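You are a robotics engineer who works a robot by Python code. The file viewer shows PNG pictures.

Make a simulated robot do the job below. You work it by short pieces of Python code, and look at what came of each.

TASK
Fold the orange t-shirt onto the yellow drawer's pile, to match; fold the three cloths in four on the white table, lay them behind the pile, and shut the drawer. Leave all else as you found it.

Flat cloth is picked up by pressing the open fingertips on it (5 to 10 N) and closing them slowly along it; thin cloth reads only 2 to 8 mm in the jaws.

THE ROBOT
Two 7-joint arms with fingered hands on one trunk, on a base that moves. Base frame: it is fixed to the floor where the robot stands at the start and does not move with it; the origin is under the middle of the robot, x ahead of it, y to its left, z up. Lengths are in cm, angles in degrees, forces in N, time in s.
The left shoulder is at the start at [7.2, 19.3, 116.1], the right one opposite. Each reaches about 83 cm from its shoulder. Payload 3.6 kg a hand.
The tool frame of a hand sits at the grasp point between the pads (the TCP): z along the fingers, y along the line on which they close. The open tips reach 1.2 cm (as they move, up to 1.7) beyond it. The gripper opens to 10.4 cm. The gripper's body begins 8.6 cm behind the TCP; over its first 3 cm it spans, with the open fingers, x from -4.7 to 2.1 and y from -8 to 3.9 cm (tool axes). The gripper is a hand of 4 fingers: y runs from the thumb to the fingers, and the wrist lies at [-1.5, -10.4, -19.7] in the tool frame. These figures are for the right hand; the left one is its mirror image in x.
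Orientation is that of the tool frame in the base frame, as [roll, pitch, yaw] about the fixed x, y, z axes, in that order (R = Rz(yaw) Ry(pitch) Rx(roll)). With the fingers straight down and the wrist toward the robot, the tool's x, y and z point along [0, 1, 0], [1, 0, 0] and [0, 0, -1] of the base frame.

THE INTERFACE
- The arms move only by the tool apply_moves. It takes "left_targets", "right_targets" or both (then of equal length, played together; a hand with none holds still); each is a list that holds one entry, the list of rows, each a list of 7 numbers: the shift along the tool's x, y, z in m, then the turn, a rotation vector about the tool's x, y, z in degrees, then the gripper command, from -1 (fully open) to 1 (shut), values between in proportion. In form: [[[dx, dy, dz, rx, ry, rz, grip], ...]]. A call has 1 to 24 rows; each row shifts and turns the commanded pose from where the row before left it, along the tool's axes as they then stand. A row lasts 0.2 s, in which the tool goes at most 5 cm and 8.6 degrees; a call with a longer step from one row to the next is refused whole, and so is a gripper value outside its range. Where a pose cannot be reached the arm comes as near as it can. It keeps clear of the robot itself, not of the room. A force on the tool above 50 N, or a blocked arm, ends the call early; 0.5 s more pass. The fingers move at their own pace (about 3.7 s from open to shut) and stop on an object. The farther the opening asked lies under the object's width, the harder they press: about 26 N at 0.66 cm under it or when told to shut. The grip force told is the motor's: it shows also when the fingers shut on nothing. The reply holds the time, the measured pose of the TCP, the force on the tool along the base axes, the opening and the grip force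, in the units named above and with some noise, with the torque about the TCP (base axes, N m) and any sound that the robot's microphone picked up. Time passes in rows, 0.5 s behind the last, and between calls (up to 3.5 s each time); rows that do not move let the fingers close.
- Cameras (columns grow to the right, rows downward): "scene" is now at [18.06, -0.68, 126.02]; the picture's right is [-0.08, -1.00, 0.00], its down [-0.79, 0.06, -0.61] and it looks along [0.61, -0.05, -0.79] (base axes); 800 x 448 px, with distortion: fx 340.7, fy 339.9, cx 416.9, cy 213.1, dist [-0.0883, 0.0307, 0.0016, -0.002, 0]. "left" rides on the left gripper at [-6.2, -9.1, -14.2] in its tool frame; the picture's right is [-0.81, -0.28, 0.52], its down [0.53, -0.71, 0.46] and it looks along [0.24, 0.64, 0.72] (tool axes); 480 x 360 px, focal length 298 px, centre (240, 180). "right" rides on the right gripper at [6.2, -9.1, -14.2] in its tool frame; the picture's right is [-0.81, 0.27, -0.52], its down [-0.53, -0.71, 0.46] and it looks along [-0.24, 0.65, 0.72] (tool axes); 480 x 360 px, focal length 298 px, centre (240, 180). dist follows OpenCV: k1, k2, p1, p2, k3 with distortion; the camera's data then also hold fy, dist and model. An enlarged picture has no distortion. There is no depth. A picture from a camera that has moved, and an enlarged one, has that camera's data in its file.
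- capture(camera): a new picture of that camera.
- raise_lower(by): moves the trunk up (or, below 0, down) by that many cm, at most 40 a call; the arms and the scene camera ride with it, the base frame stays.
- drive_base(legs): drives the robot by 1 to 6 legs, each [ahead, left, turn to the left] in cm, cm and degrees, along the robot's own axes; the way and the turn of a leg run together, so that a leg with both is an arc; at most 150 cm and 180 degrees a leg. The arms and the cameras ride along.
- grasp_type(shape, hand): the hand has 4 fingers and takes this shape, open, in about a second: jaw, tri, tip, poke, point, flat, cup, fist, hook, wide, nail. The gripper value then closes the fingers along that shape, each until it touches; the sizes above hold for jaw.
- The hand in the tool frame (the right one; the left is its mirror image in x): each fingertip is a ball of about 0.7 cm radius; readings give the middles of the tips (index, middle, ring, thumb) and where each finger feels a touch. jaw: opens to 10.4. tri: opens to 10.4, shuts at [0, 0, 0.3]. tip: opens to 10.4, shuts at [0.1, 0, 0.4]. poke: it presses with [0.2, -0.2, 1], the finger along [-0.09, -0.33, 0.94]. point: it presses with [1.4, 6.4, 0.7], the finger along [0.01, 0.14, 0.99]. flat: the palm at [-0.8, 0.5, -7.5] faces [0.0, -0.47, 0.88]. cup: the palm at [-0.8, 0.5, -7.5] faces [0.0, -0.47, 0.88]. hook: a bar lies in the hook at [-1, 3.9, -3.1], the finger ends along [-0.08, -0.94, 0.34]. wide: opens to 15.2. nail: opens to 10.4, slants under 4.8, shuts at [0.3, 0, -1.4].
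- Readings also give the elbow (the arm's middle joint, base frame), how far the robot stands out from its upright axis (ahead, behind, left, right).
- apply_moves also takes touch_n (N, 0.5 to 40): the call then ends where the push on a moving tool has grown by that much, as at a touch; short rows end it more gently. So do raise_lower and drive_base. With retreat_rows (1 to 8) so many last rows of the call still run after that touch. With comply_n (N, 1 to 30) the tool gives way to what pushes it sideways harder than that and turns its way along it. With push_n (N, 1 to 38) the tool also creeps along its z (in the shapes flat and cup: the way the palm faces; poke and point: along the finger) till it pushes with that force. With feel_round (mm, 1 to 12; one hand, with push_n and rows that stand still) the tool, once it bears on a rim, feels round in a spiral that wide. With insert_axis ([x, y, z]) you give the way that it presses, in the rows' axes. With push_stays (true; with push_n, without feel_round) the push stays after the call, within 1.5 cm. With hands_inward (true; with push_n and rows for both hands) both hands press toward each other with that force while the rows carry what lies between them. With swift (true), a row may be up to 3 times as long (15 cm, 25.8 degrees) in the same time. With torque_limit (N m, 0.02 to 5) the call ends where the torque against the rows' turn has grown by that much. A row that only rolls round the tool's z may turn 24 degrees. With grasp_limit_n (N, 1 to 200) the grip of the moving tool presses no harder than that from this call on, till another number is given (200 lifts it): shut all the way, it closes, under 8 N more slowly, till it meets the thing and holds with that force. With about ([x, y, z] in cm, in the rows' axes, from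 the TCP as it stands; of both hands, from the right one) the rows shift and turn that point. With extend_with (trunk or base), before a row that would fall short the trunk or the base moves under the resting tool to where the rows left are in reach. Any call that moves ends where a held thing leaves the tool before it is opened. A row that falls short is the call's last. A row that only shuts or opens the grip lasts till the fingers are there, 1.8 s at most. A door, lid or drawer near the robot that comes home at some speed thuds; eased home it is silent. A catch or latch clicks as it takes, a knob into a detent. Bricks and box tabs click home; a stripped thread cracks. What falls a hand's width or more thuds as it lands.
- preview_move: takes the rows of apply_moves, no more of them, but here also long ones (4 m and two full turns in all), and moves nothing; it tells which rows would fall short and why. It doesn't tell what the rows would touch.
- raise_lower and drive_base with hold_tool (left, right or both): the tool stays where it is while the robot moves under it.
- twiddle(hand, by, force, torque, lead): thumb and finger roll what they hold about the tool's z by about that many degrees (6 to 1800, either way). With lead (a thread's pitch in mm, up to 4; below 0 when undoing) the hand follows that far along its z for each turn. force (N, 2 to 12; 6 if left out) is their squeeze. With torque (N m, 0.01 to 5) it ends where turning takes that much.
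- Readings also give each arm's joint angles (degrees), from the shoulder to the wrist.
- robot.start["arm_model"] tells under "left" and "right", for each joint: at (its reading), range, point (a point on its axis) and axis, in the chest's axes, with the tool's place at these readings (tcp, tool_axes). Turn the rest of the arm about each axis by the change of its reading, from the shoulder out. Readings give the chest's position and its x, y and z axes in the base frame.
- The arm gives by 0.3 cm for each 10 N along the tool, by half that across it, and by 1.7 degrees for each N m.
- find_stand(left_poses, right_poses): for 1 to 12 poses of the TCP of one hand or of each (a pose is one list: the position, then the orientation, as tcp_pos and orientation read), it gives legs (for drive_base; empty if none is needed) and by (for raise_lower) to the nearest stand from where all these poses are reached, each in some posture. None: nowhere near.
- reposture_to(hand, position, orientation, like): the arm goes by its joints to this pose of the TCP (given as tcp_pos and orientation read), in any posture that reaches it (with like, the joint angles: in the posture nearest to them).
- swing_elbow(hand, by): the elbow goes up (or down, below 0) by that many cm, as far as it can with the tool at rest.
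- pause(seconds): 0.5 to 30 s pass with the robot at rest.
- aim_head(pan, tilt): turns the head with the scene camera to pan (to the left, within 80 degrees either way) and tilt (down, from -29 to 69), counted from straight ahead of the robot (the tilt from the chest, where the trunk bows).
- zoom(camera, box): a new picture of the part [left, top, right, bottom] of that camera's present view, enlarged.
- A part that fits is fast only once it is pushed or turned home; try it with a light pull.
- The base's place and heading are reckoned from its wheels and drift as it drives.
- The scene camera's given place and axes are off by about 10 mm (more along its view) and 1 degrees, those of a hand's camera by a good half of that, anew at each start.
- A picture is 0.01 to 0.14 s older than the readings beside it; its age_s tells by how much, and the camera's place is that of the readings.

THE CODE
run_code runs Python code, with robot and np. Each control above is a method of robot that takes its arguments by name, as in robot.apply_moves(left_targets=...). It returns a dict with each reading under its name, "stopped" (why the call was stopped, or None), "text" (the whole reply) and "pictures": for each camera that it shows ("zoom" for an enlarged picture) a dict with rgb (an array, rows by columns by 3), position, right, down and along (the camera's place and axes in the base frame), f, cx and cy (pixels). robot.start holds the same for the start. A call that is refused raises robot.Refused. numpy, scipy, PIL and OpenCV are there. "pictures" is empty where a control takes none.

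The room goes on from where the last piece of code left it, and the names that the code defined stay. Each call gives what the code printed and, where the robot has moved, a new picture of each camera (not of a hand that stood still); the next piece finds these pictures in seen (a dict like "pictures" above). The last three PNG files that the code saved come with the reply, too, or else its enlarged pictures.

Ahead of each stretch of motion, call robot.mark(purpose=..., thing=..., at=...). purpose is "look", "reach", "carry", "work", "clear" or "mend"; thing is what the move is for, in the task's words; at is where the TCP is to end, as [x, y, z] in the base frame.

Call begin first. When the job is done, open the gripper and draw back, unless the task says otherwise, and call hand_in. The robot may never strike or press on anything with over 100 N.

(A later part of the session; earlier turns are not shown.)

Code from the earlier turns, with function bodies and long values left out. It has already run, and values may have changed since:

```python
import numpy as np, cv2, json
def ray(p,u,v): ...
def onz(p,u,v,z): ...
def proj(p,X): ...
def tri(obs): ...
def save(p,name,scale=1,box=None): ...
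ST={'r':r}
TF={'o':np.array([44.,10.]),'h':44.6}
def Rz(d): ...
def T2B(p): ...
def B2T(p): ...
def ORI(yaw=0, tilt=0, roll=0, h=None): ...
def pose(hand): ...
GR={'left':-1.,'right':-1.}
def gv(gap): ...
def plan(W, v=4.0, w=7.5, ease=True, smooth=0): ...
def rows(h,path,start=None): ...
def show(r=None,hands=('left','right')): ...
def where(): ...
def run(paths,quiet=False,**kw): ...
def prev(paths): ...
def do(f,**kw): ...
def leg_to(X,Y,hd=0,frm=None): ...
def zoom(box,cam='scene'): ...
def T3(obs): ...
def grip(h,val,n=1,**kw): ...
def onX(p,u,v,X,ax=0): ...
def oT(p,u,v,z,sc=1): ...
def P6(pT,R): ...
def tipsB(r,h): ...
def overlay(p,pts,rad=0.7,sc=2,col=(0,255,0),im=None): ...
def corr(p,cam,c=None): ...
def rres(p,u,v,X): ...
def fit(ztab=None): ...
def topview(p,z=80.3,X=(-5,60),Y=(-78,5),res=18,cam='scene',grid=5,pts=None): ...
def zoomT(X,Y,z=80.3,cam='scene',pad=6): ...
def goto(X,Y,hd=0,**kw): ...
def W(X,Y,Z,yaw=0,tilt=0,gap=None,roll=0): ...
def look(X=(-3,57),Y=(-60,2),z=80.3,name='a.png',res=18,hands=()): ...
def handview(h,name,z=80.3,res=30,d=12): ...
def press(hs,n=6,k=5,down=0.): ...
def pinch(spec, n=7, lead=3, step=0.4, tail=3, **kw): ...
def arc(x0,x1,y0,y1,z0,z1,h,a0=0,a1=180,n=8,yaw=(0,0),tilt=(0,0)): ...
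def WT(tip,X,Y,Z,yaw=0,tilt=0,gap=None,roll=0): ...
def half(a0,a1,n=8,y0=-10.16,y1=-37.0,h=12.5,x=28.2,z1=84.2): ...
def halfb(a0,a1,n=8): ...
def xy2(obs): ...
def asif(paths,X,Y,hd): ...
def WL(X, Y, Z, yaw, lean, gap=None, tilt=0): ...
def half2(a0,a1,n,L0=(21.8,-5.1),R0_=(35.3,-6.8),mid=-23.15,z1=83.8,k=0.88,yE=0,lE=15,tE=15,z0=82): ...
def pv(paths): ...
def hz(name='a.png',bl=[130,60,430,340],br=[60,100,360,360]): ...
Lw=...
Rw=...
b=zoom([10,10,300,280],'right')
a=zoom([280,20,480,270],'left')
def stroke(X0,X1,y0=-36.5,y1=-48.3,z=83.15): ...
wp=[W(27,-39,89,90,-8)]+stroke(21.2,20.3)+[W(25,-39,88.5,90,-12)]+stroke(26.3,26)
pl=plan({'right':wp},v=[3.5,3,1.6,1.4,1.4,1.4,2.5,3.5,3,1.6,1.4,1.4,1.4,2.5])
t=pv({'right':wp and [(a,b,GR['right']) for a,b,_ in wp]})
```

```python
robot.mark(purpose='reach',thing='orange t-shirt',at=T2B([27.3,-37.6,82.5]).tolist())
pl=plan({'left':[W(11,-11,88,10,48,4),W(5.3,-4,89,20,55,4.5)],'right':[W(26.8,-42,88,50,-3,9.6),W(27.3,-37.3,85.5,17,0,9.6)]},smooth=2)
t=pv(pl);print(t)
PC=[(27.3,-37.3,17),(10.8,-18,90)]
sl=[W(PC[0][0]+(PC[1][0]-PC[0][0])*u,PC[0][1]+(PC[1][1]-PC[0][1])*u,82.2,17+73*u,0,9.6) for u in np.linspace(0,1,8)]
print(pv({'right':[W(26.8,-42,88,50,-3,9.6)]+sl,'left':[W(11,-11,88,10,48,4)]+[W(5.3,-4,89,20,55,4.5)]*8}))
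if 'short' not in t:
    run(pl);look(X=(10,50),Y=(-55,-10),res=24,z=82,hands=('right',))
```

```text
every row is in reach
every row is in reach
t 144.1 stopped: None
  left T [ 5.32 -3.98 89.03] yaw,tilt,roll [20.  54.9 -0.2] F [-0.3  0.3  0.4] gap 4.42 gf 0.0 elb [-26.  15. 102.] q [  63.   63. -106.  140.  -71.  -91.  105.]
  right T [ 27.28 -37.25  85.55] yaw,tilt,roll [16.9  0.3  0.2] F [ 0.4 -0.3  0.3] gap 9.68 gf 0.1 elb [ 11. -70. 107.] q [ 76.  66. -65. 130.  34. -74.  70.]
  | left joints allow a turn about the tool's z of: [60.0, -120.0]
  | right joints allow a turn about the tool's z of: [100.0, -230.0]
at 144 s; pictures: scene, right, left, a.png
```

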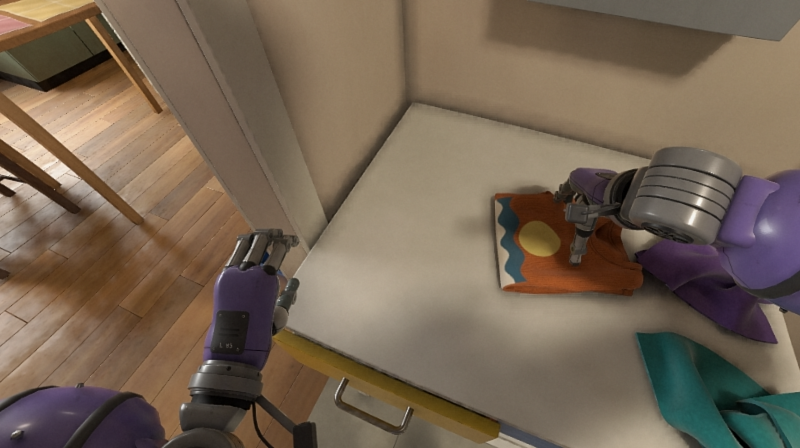

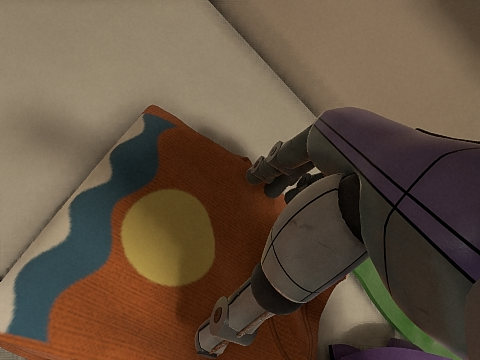

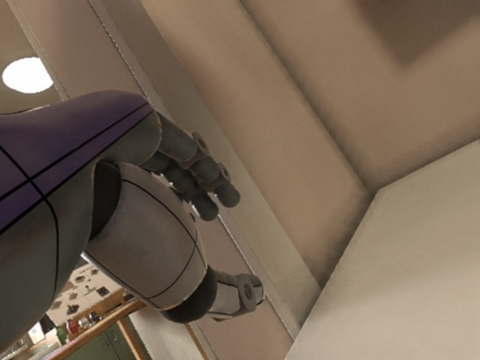

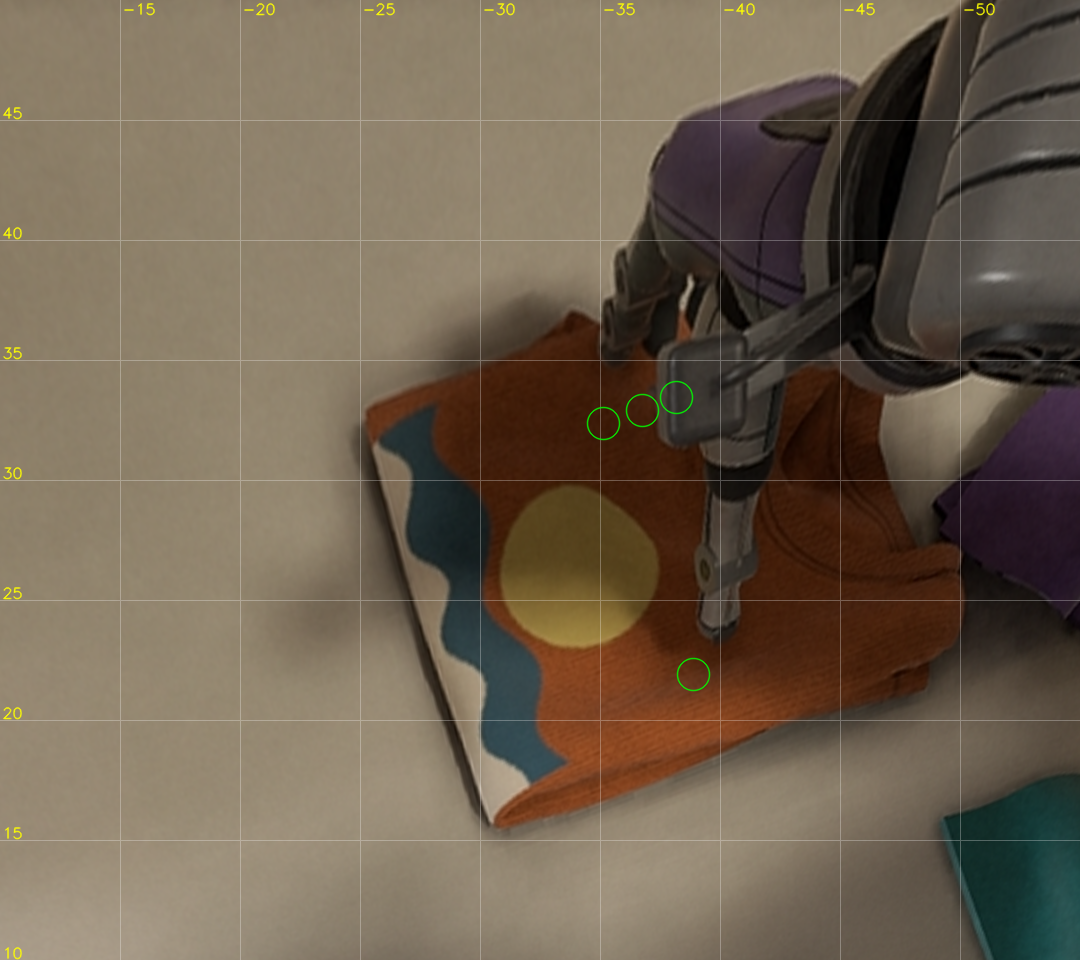

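```python
run(plan({'right':[W(27.3,-37.3,82.9,17,0,9.6)]},v=1.2))
press(['right'],3.5,6)
z0=B2T(ST['r']['right_tcp_pos'])[2]
robot.mark(purpose='carry',thing='orange t-shirt',at=T2B([10.8,-18.2,z0]).tolist())
run(plan({'right':[W(25,-33.5,z0,22),W(18,-25,z0,52)]},v=1.6,w=5,smooth=1),push_n=3.5)
look(X=(-5,45),Y=(-55,0),res=22,z=82,hands=('right',));
```

```text
t 145.4 stopped: None
  right T [ 27.32 -37.29  82.9 ] yaw,tilt,roll [17.1 -0.1 -0.3] F [ 0.3 -0.1  0.6] gap 9.68 gf 0.2 elb [ 11. -70. 106.] q [ 73.  65. -66. 127.  30. -72.  70.]
  | right joints allow a turn about the tool's z of: [100.0, -230.0]
t 146.8 stopped: None
  right T [ 27.35 -37.28  82.4 ] yaw,tilt,roll [17.  -0.  -0.3] F [ 0.4 -0.2  1.6] gap 9.42 gf 0.0 elb [ 10. -69. 106.] q [ 72.  65. -66. 127.  29. -71.  71.]
  | left_mean force: [-0.07, -0.04, 0.16]
  | right_mean force: [0.33, 0.18, 0.97]
  | right joints allow a turn about the tool's z of: [100.0, -230.0]
t 149.8 stopped: None
  right T [ 17.89 -24.96  82.27] yaw,tilt,roll [51.8  0.3  0.1] F [ 0.9 -1.5  3. ] gap 9.64 gf 0.1 elb [ 13. -63. 102.] q [ 75.  50. -72. 130.  31. -68.  49.]
  | right joints allow a turn about the tool's z of: [60.0, -220.0]
at 150 s; pictures: scene, right, a.png
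```

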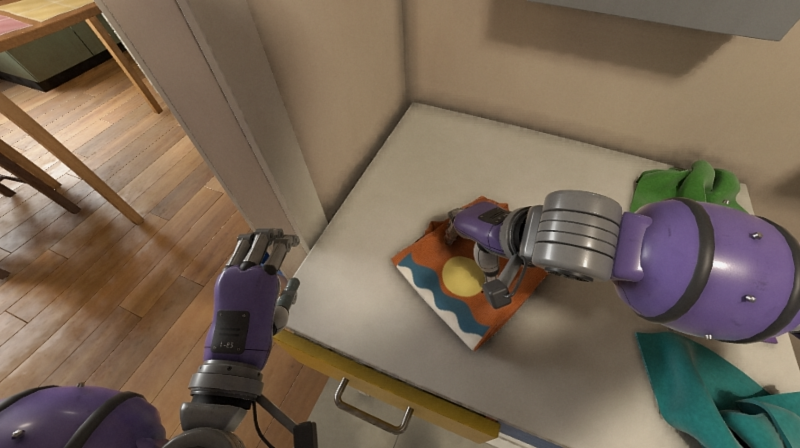

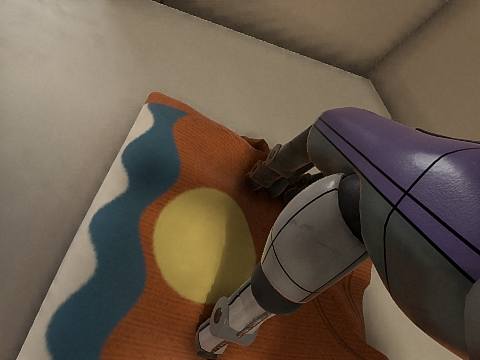

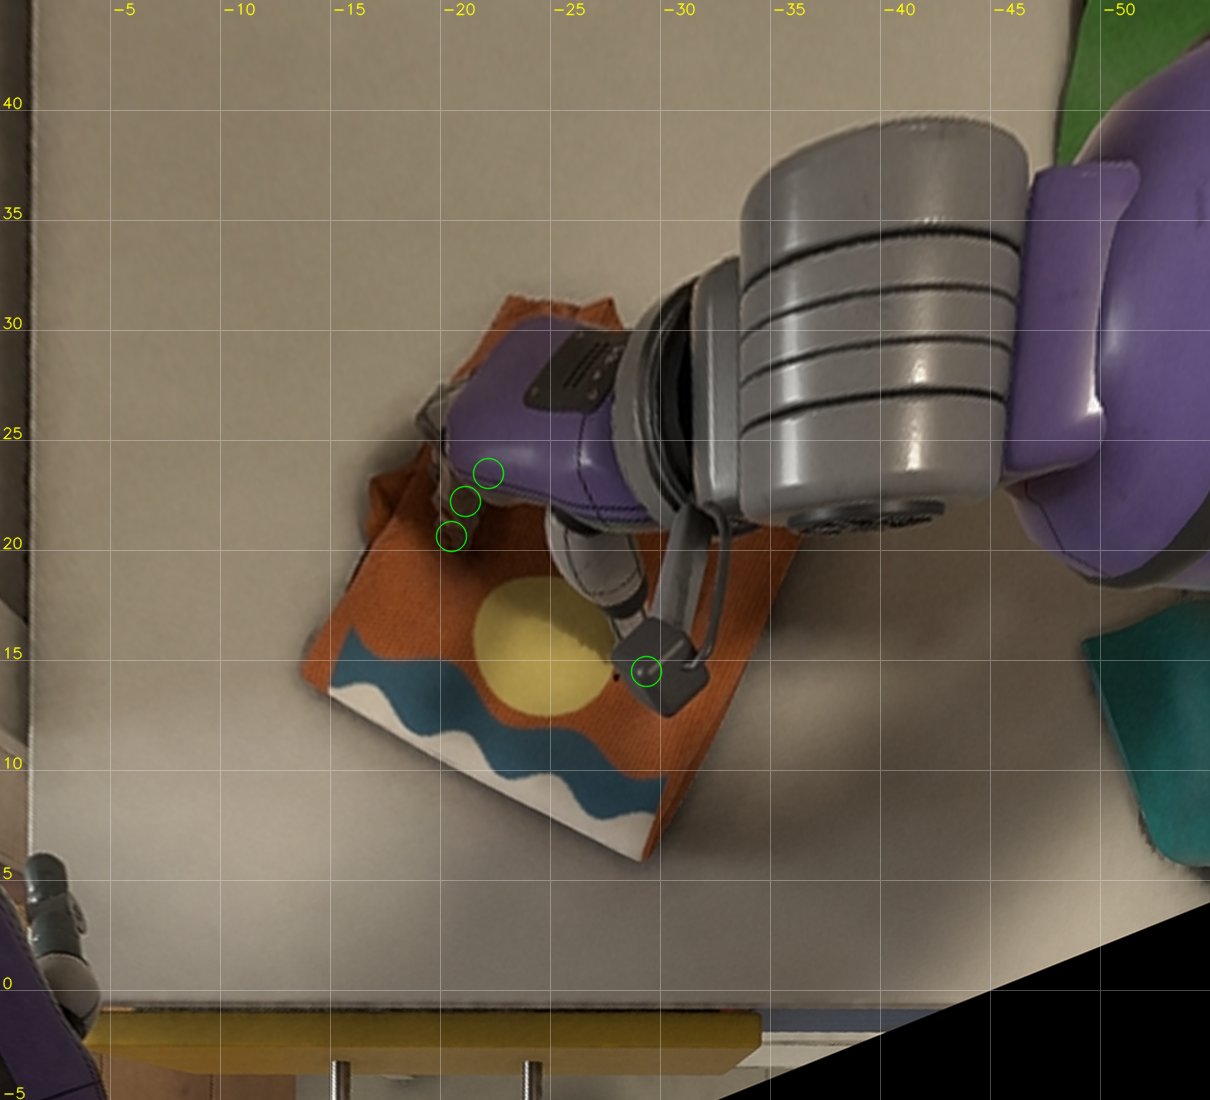

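```python
z0=B2T(ST['r']['right_tcp_pos'])[2]
run(plan({'right':[W(10,-18.4,z0,77)]},v=1.5,w=4),push_n=4)
look(X=(-5,35),Y=(-40,0),res=28,z=82,hands=('right',));
```

```text
t 152.2 stopped: None
  right T [ 10.07 -18.36  82.18] yaw,tilt,roll [77.1  0.1 -0.1] F [ 1.6 -1.1  3.8] gap 9.36 gf 0.1 elb [ 15. -57. 100.] q [ 78.  39. -78. 129.  38. -65.  32.]
  | right joints allow a turn about the tool's z of: [60.0, -210.0]
at 153 s; pictures: scene, right, a.png
```

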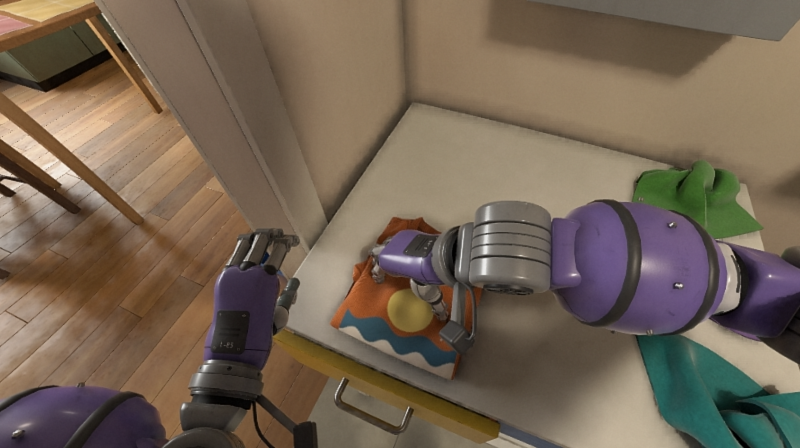

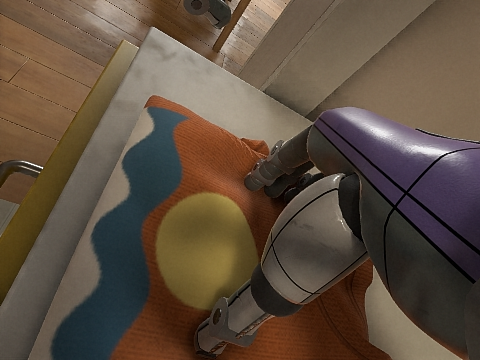

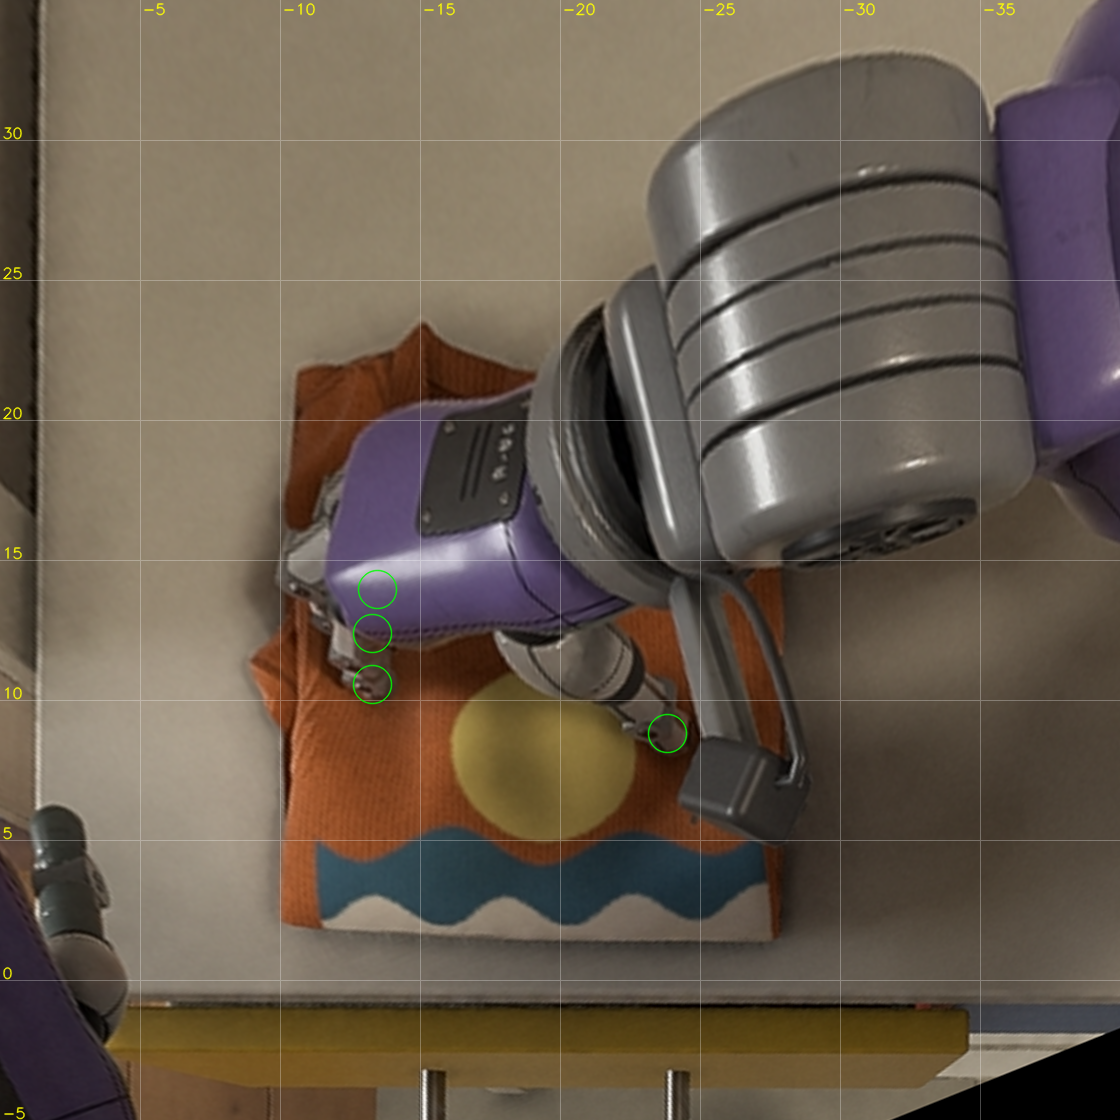

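```python
z0=B2T(ST['r']['right_tcp_pos'])[2]
run(plan({'right':[W(7.9,-18.2,z0,78.5)]},v=0.9,w=4),push_n=4)
robot.mark(purpose='clear',thing='orange t-shirt',at=T2B([14,-27,89]).tolist())
run(plan({'right':[W(8,-18.3,86,78.5,0,9),W(14,-27,89,90,0,4)]},v=[2,2.5],smooth=1))
look(X=(-5,35),Y=(-40,0),res=28,z=82);
Rh=ORI(-15,55);zh=Rz(-TF['h'])@Rh[:,2]
g0=np.array([-4.6,-18.9,69.4])
def HW(p,gap): return (T2B(p),Rh,gv(gap))
for st in [(-53,-32,0),(-55,-30,0)]:
    print(st,pv(asif({'left':[HW(g0-8*zh+[-3,0,4],4),HW(g0-5*zh,4),HW(g0,4)]+[HW(g0+[-d,0,0],0) for d in (7,14,21,25,28,31)]},*st)))
    print(st,pv(asif({'left':[W(-5,-12,90,-40,20,4),W(1.8,-12,85,-85,0,4),W(1.8,-12,82,-85,0,4),W(-8,-12,83,-85,0,0),W(-16,-12,76,-85,0,0),W(-24,-12,69,-85,0,0)],'right':[W(-5,-26,90,85,0,4),W(1.8,-25.5,85,85,0,4),W(1.8,-25.5,82,85,0,4),W(-8,-25,83,85,0,0),W(-16,-25,76,85,0,0),W(-24,-25,69,85,0,0)]},*st)))
```

```text
t 154.9 stopped: None
  right T [  7.92 -18.25  82.18] yaw,tilt,roll [78.5  0.2  0.2] F [1.8 0.1 3.4] gap 9.28 gf 0.0 elb [ 14. -57.  99.] q [ 77.  38. -79. 131.  36. -67.  33.]
  | right joints allow a turn about the tool's z of: [60.0, -220.0]
t 157.0 stopped: None
  right T [ 14.04 -26.99  88.92] yaw,tilt,roll [90.1 -0.3  0.2] F [ 0.3 -0.1  0.6] gap 4.32 gf 1.0 elb [ 14. -66. 107.] q [ 86.  59. -70. 133.  71. -58.   2.]
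  | right joints allow a turn about the tool's z of: [30.0, -200.0]
(-53, -32, 0) every row is in reach
(-53, -32, 0) every row is in reach
(-55, -30, 0) every row is in reach
(-55, -30, 0) every row is in reach
at 157 s; pictures: scene, right, a.png
```

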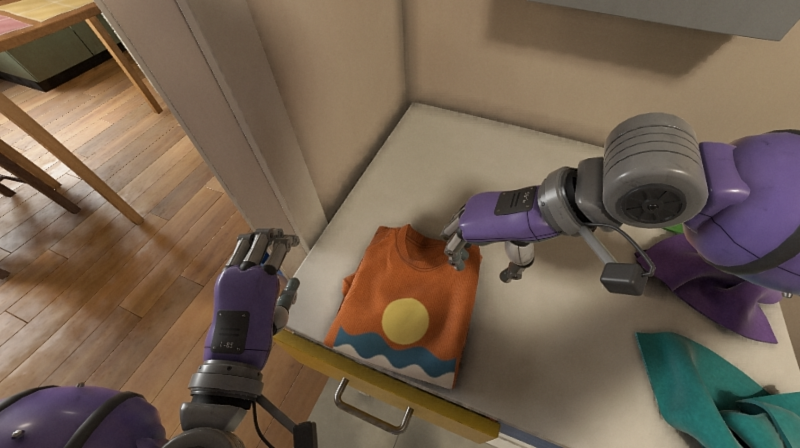

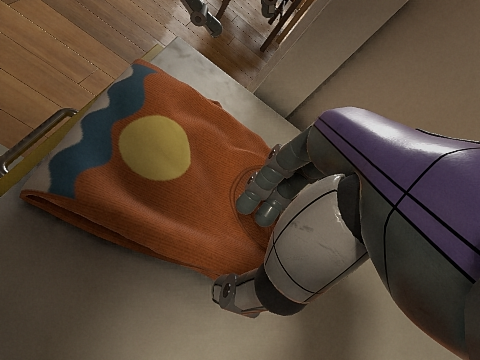

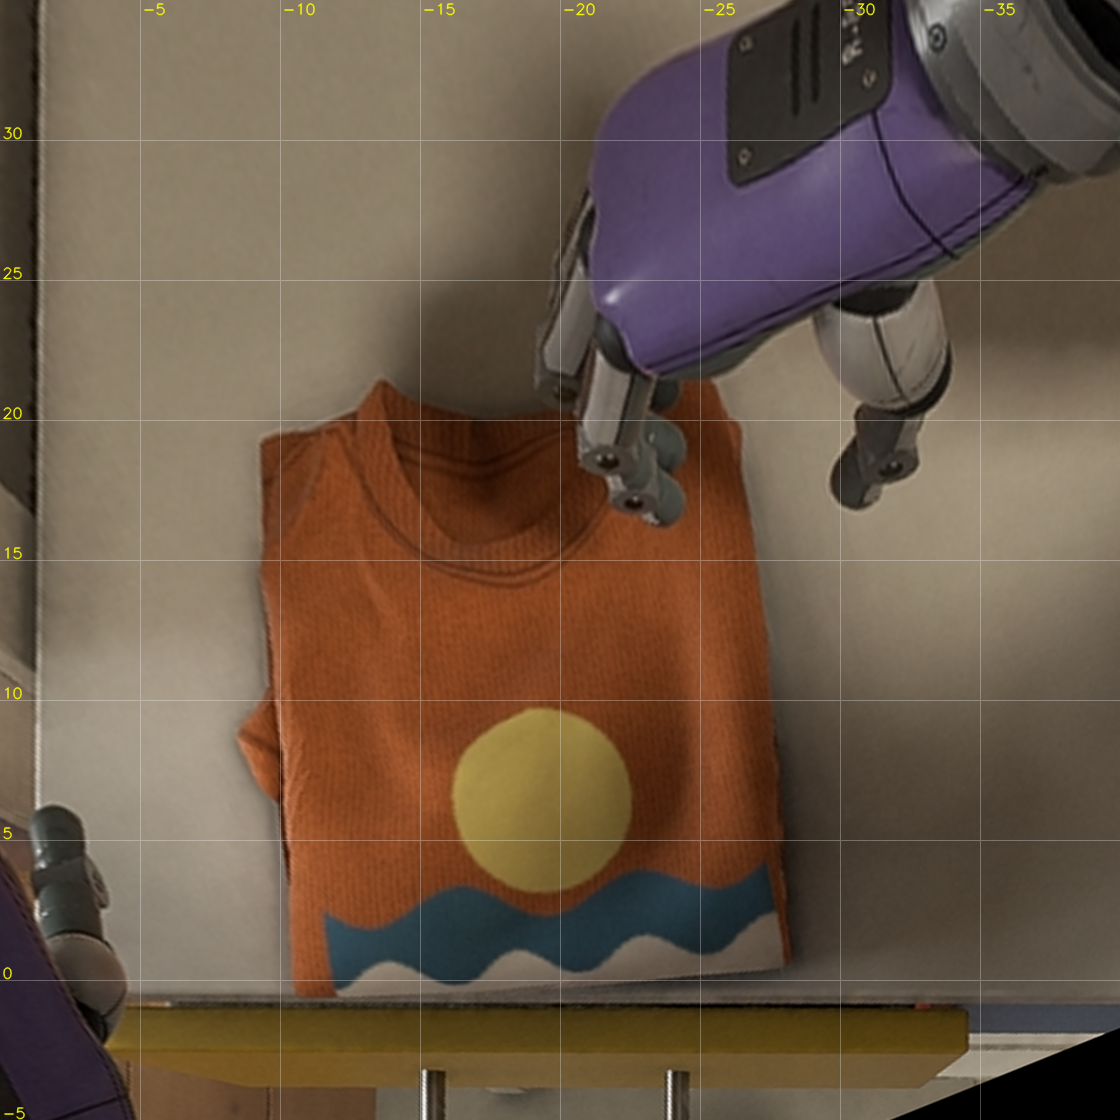

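```python
robot.mark(purpose='reach',thing="yellow drawer's handle",at=T2B(g0).tolist())
goto(-54,-31,0)
r=do(robot.aim_head,pan=10,tilt=58)
Zt=look(X=(-15,35),Y=(-50,5),res=24,z=80.0);Zh=zoomT((-8,2),(-30,-6),z=70,pad=15);save(Zh,'b.png',1.5)
```

```text
t 159.5 stopped: None
  left T [-16.31 -14.81  89.05] yaw,tilt,roll [-0.9 54.9 -0.2] F [-0.   0.1  0.2] gap 4.42 gf 0.0 elb [-39.  14. 102.] q [  63.   63. -106.  140.  -71.  -91.  105.]
  right T [-16.43 -39.36  88.89] yaw,tilt,roll [69.1 -0.4  0.2] F [ 0.2 -0.5  0.2] gap 3.98 gf 0.0 elb [-31. -76. 107.] q [ 86.  59. -70. 133.  71. -58.   2.]
robot T [-54.29 -31.45] hd 0.7 chest [-48.93 -31.6  117.12] bow 28.7 travel [-39.5, 14.1] out [44.0, 26.0, 52.0, 51.0] head [0.0, 52.0]
at 161 s; pictures: scene, right, left, a.png, b.png
```

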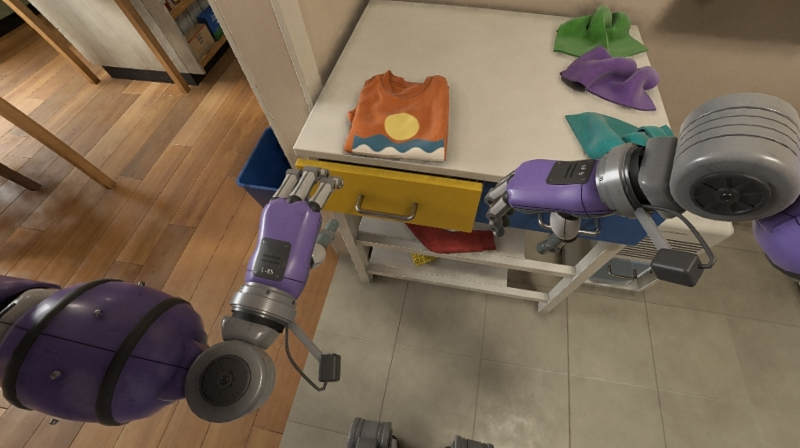

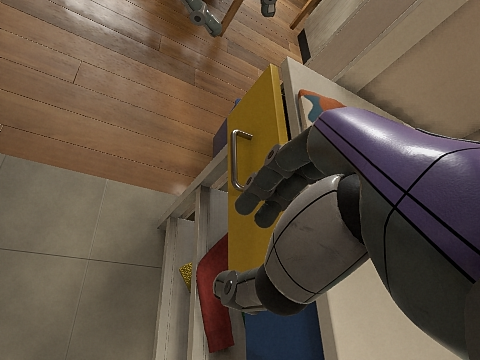

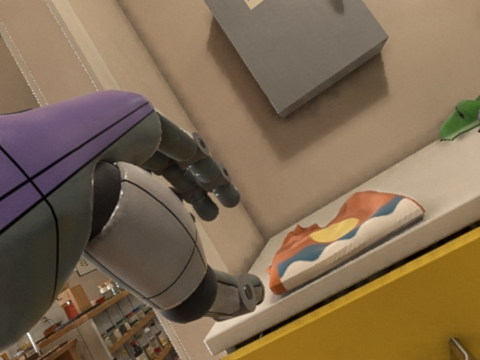

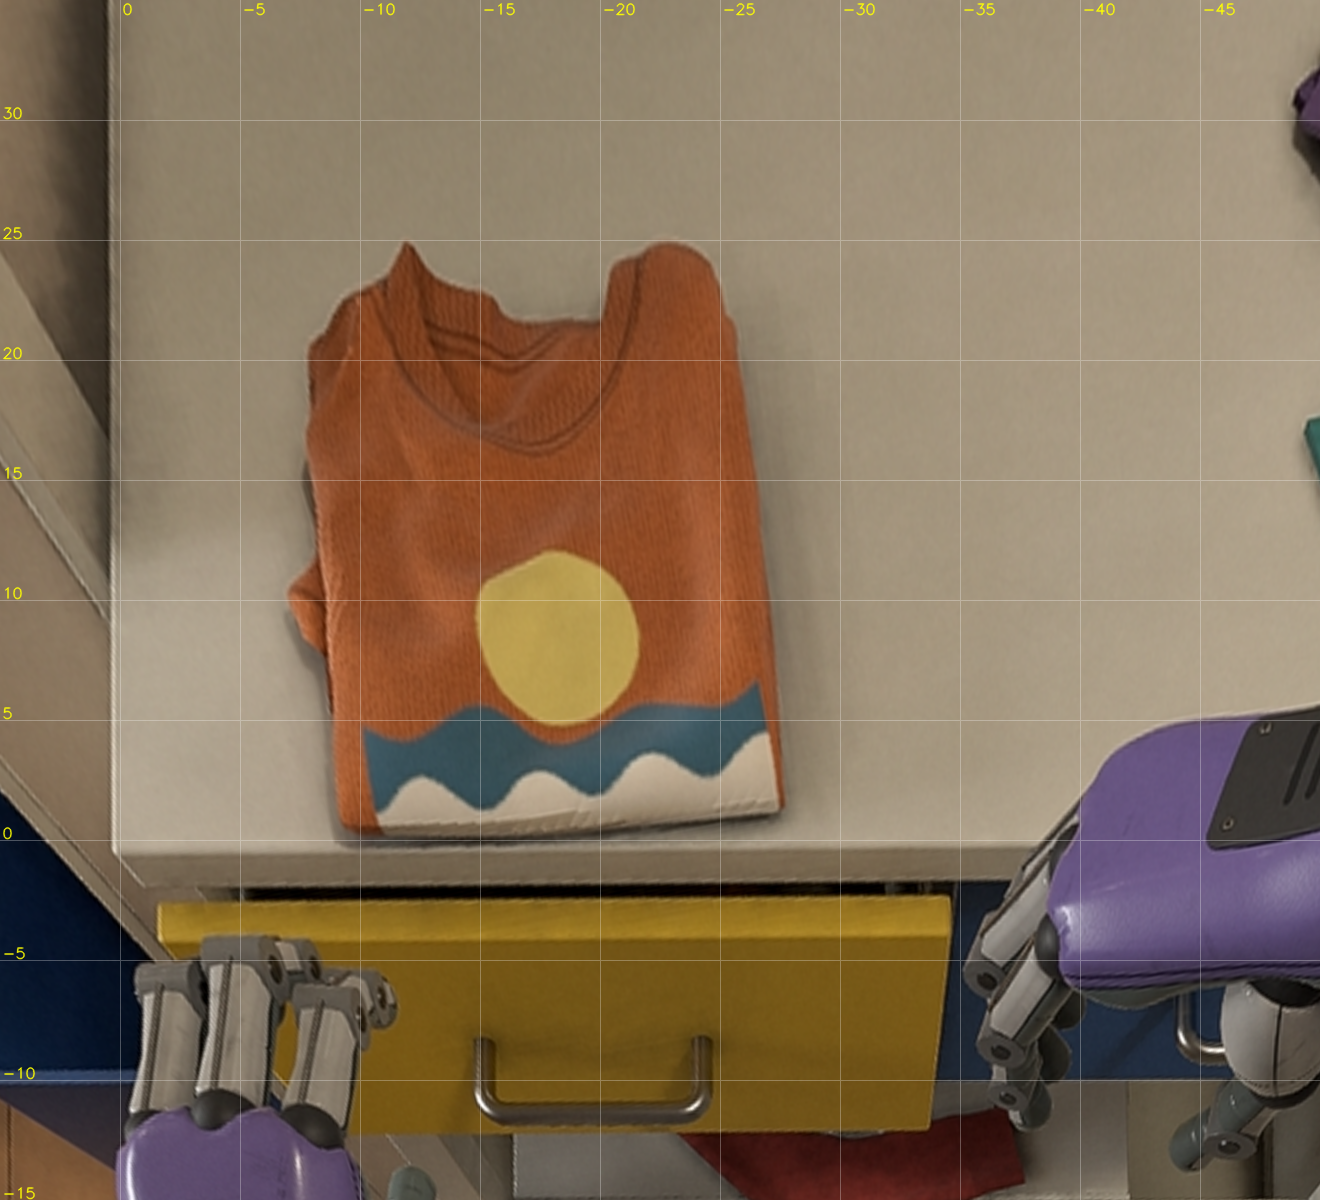

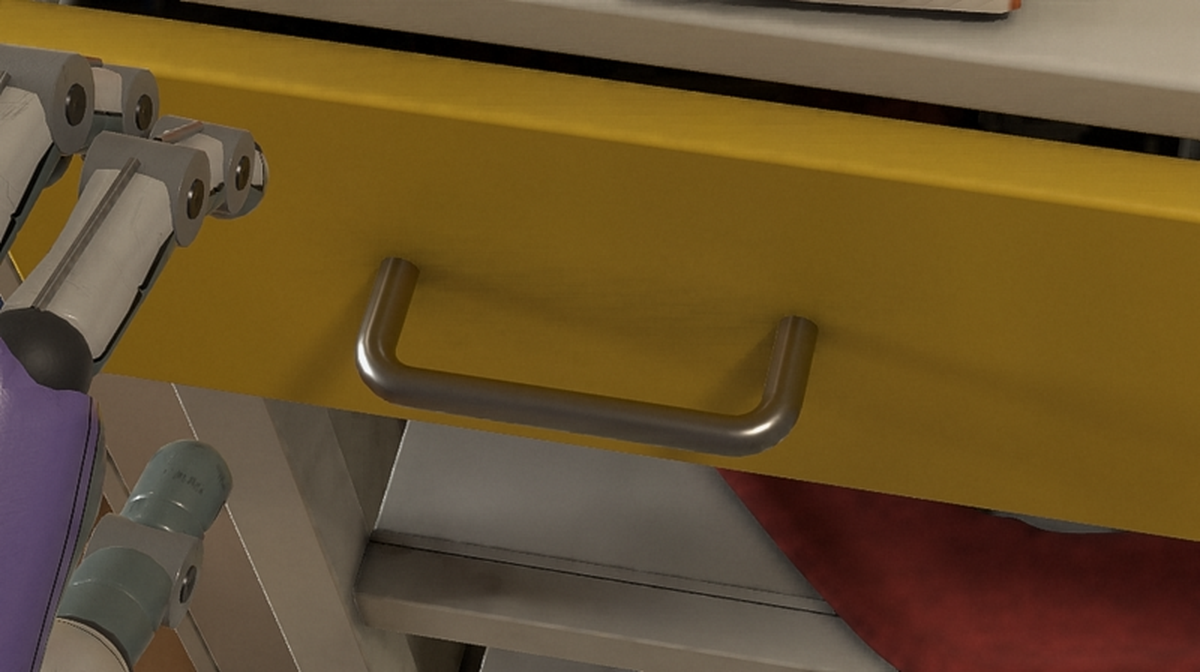

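```python
Zhc=corr(Zh,'scene')
hb=oT(Zhc,575,410,69.8,1.5);r1=oT(Zhc,400,266,69.8,1.5);r2=oT(Zhc,797,324,69.8,1.5);print(hb,r1,r2)
Rh=ORI(-6,55);zh=Rz(-TF['h'])@Rh[:,2]
g0=np.array([hb[0]+0.8,(r1[1]+r2[1])/2-0.9,69.3])
pl=plan({'left':[HW(g0-7*zh+[-2.5,0,3],4),HW(g0-4*zh,3.6),HW(g0-1.2*zh,3.4)]},v=[3.5,2,1.5],smooth=1)
t=pv(pl);print(t,pv({'left':[HW(g0-7*zh+[-2.5,0,3],4),HW(g0,4)]+[HW(g0+[-d,0,0],0) for d in (7,14,21,25,28)]}))
if 'short' not in t:
    run(pl);run(plan({'left':[HW(g0,3.2)]},v=0.6),touch_n=4)
```

```text
[ -5.61 -17.55  69.8 ] [ -2.03 -11.77  69.8 ] [ -1.92 -22.78  69.8 ]
every row is in reach every row is in reach
t 163.3 stopped: None
  left T [ -5.79 -18.06  69.99] yaw,tilt,roll [-5.4 55.  -0.3] F [-0.4  0.1  0.5] gap 3.42 gf 0.0 elb [-34.   5.  94.] q [  62.   38. -104.   86.  -70.  -78.  134.]
  | left joints allow a turn about the tool's z of: [130.0, -190.0]
t 164.2 stopped: None
  left T [ -4.79 -18.18  69.3 ] yaw,tilt,roll [-6.7 54.8  0.5] F [-0.3  0.3  0.1] gap 3.22 gf 0.1 elb [-33.   4.  94.] q [  63.   36. -103.   83.  -70.  -76.  135.]
  | left joints allow a turn about the tool's z of: [130.0, -200.0]
at 164 s; pictures: scene, left
```

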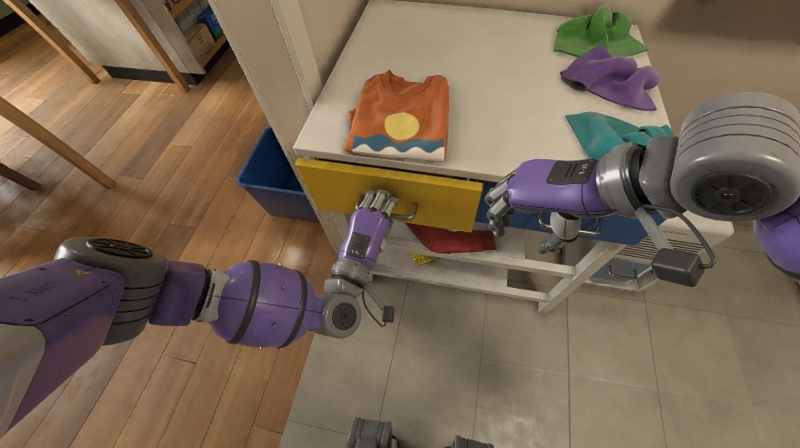

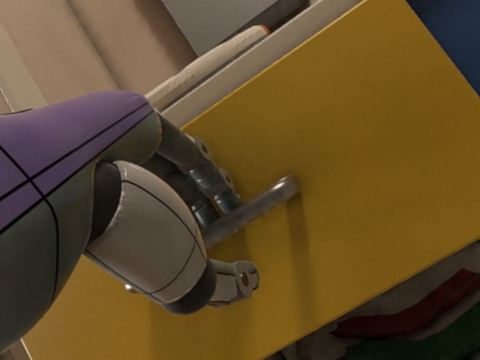

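```python
p,R=pose('left')
run({'left':[(p,R,1)]*7},grasp_limit_n=200)
p,R=pose('left');HG=B2T(p);tg=T2B(HG+[-28.5,0,0])
robot.mark(purpose='work',thing='yellow drawer',at=tg.tolist())
run(plan({'left':[(tg,R,1)]},v=1.9),comply_n=8)
Zd3=zoomT((-34,3),(-38,2),z=70,pad=15);save(Zd3,'a.png',2)
```

```text
t 167.0 stopped: None
  left T [ -4.7  -18.12  69.21] yaw,tilt,roll [-6.3 54.8  0.3] F [2.3 1.4 0.4] gap 0.0 gf 25.8 elb [-33.   4.  93.] q [  62.   36. -103.   83.  -70.  -76.  135.]
  | left_mean force: [0.25, 0.67, 0.36]
  | left_touch: [[-0.82, 0.68, -1.04], -, -, [-0.14, -0.29, -0.51]]
  | right_mean force: [0.53, -0.32, 0.44]
  | left joints allow a turn about the tool's z of: [130.0, -200.0]
t 170.9 stopped: None
  left T [-32.89 -18.26  69.16] yaw,tilt,roll [-6.1 55.  -0. ] F [ 8.4 -4.4  0.3] gap 0.0 gf 26.8 elb [-47.   6.  91.] q [  33.   41. -109.   95.  -94. -102.  125.]
  | left_touch: [[-0.92, 0.67, -1.12], -, -, [-0.11, -0.2, -0.42]]
  | left joints allow a turn about the tool's z of: [230.0, -70.0]
at 171 s; pictures: scene, left, a.png
```

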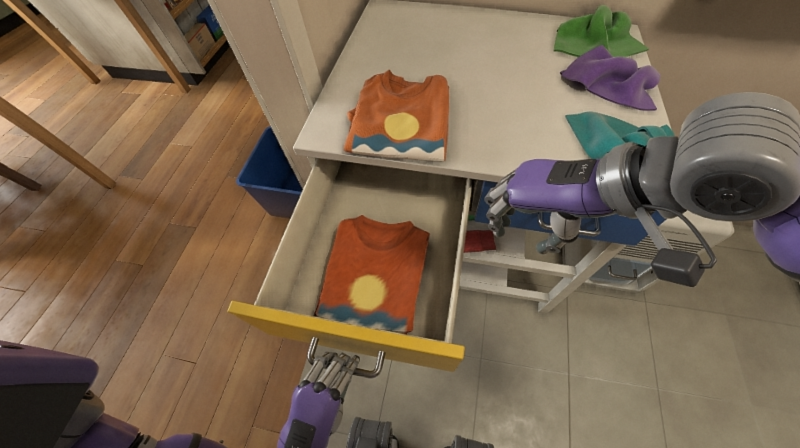

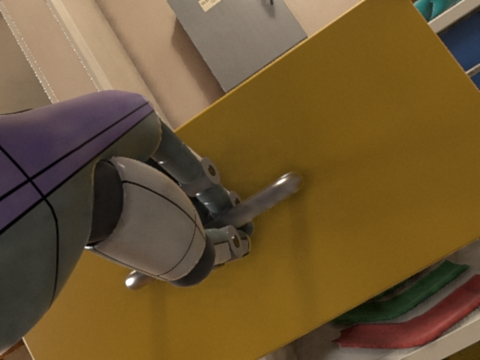

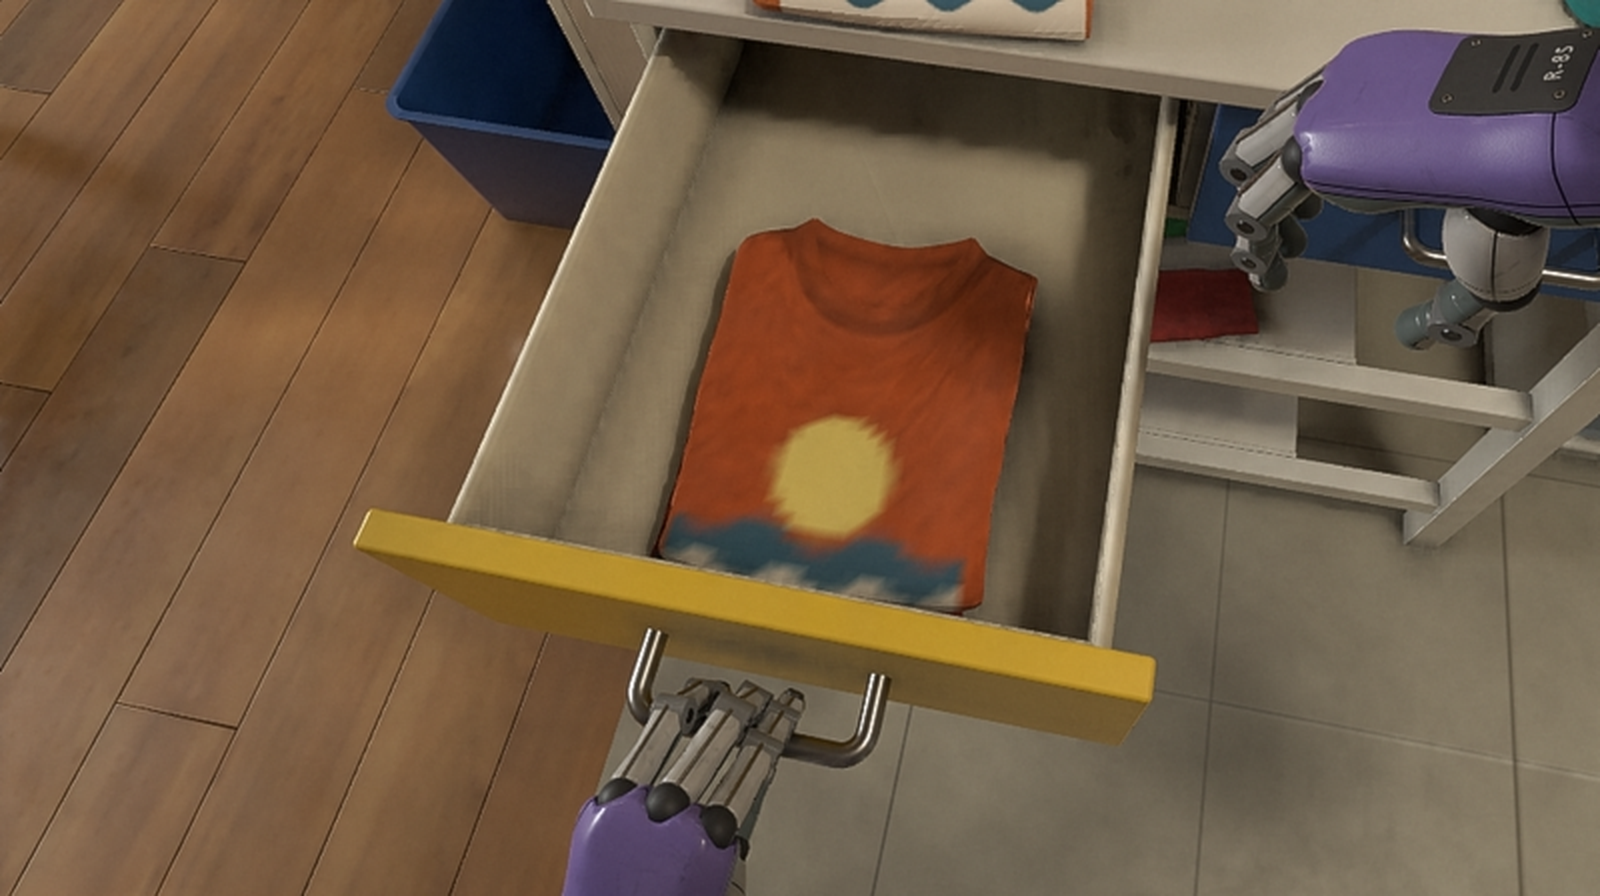

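```python
PRp=robot.capture(camera='right')['pictures']['right'];save(PRp,'a.png',3)
Zd3c=corr(Zd3,'scene')
print('front top',[oT(Zd3c,u,v,77.5,2) for u,v in [(354,545),(1152,697),(371,510),(1155,659)]])
for zz in (65,66.5,68): print('pile',zz,[oT(Zd3c,u,v,zz,2)[:2] for u,v in [(742,238),(1036,277),(658,551),(982,607),(814,219),(975,239)]])
save(topview(Zd3,66.5,(-36,8),(-40,4),26),'b.png')
```

```text
front top [array([-30.29,  -0.23,  77.5 ]), array([-29.91, -35.03,  77.5 ]), array([-28.72,  -0.24,  77.5 ]), array([-28.45, -34.98,  77.5 ])]
pile 65 [array([-6.05, -7.53]), array([ -5.42, -26.27]), array([-25.68,  -8.96]), array([-25.28, -26.82]), array([ -3.88, -11.64]), array([ -3.45, -22.04])]
pile 66.5 [array([-6.82, -8.09]), array([ -6.2 , -26.38]), array([-25.96,  -9.49]), array([-25.58, -26.91]), array([ -4.7 , -12.11]), array([ -4.28, -22.25])]
pile 68 [array([-7.58, -8.66]), array([ -6.98, -26.49]), array([-26.25, -10.02]), array([-25.87, -27.01]), array([ -5.51, -12.57]), array([ -5.11, -22.46])]
at 171 s; pictures: a.png, b.png
```

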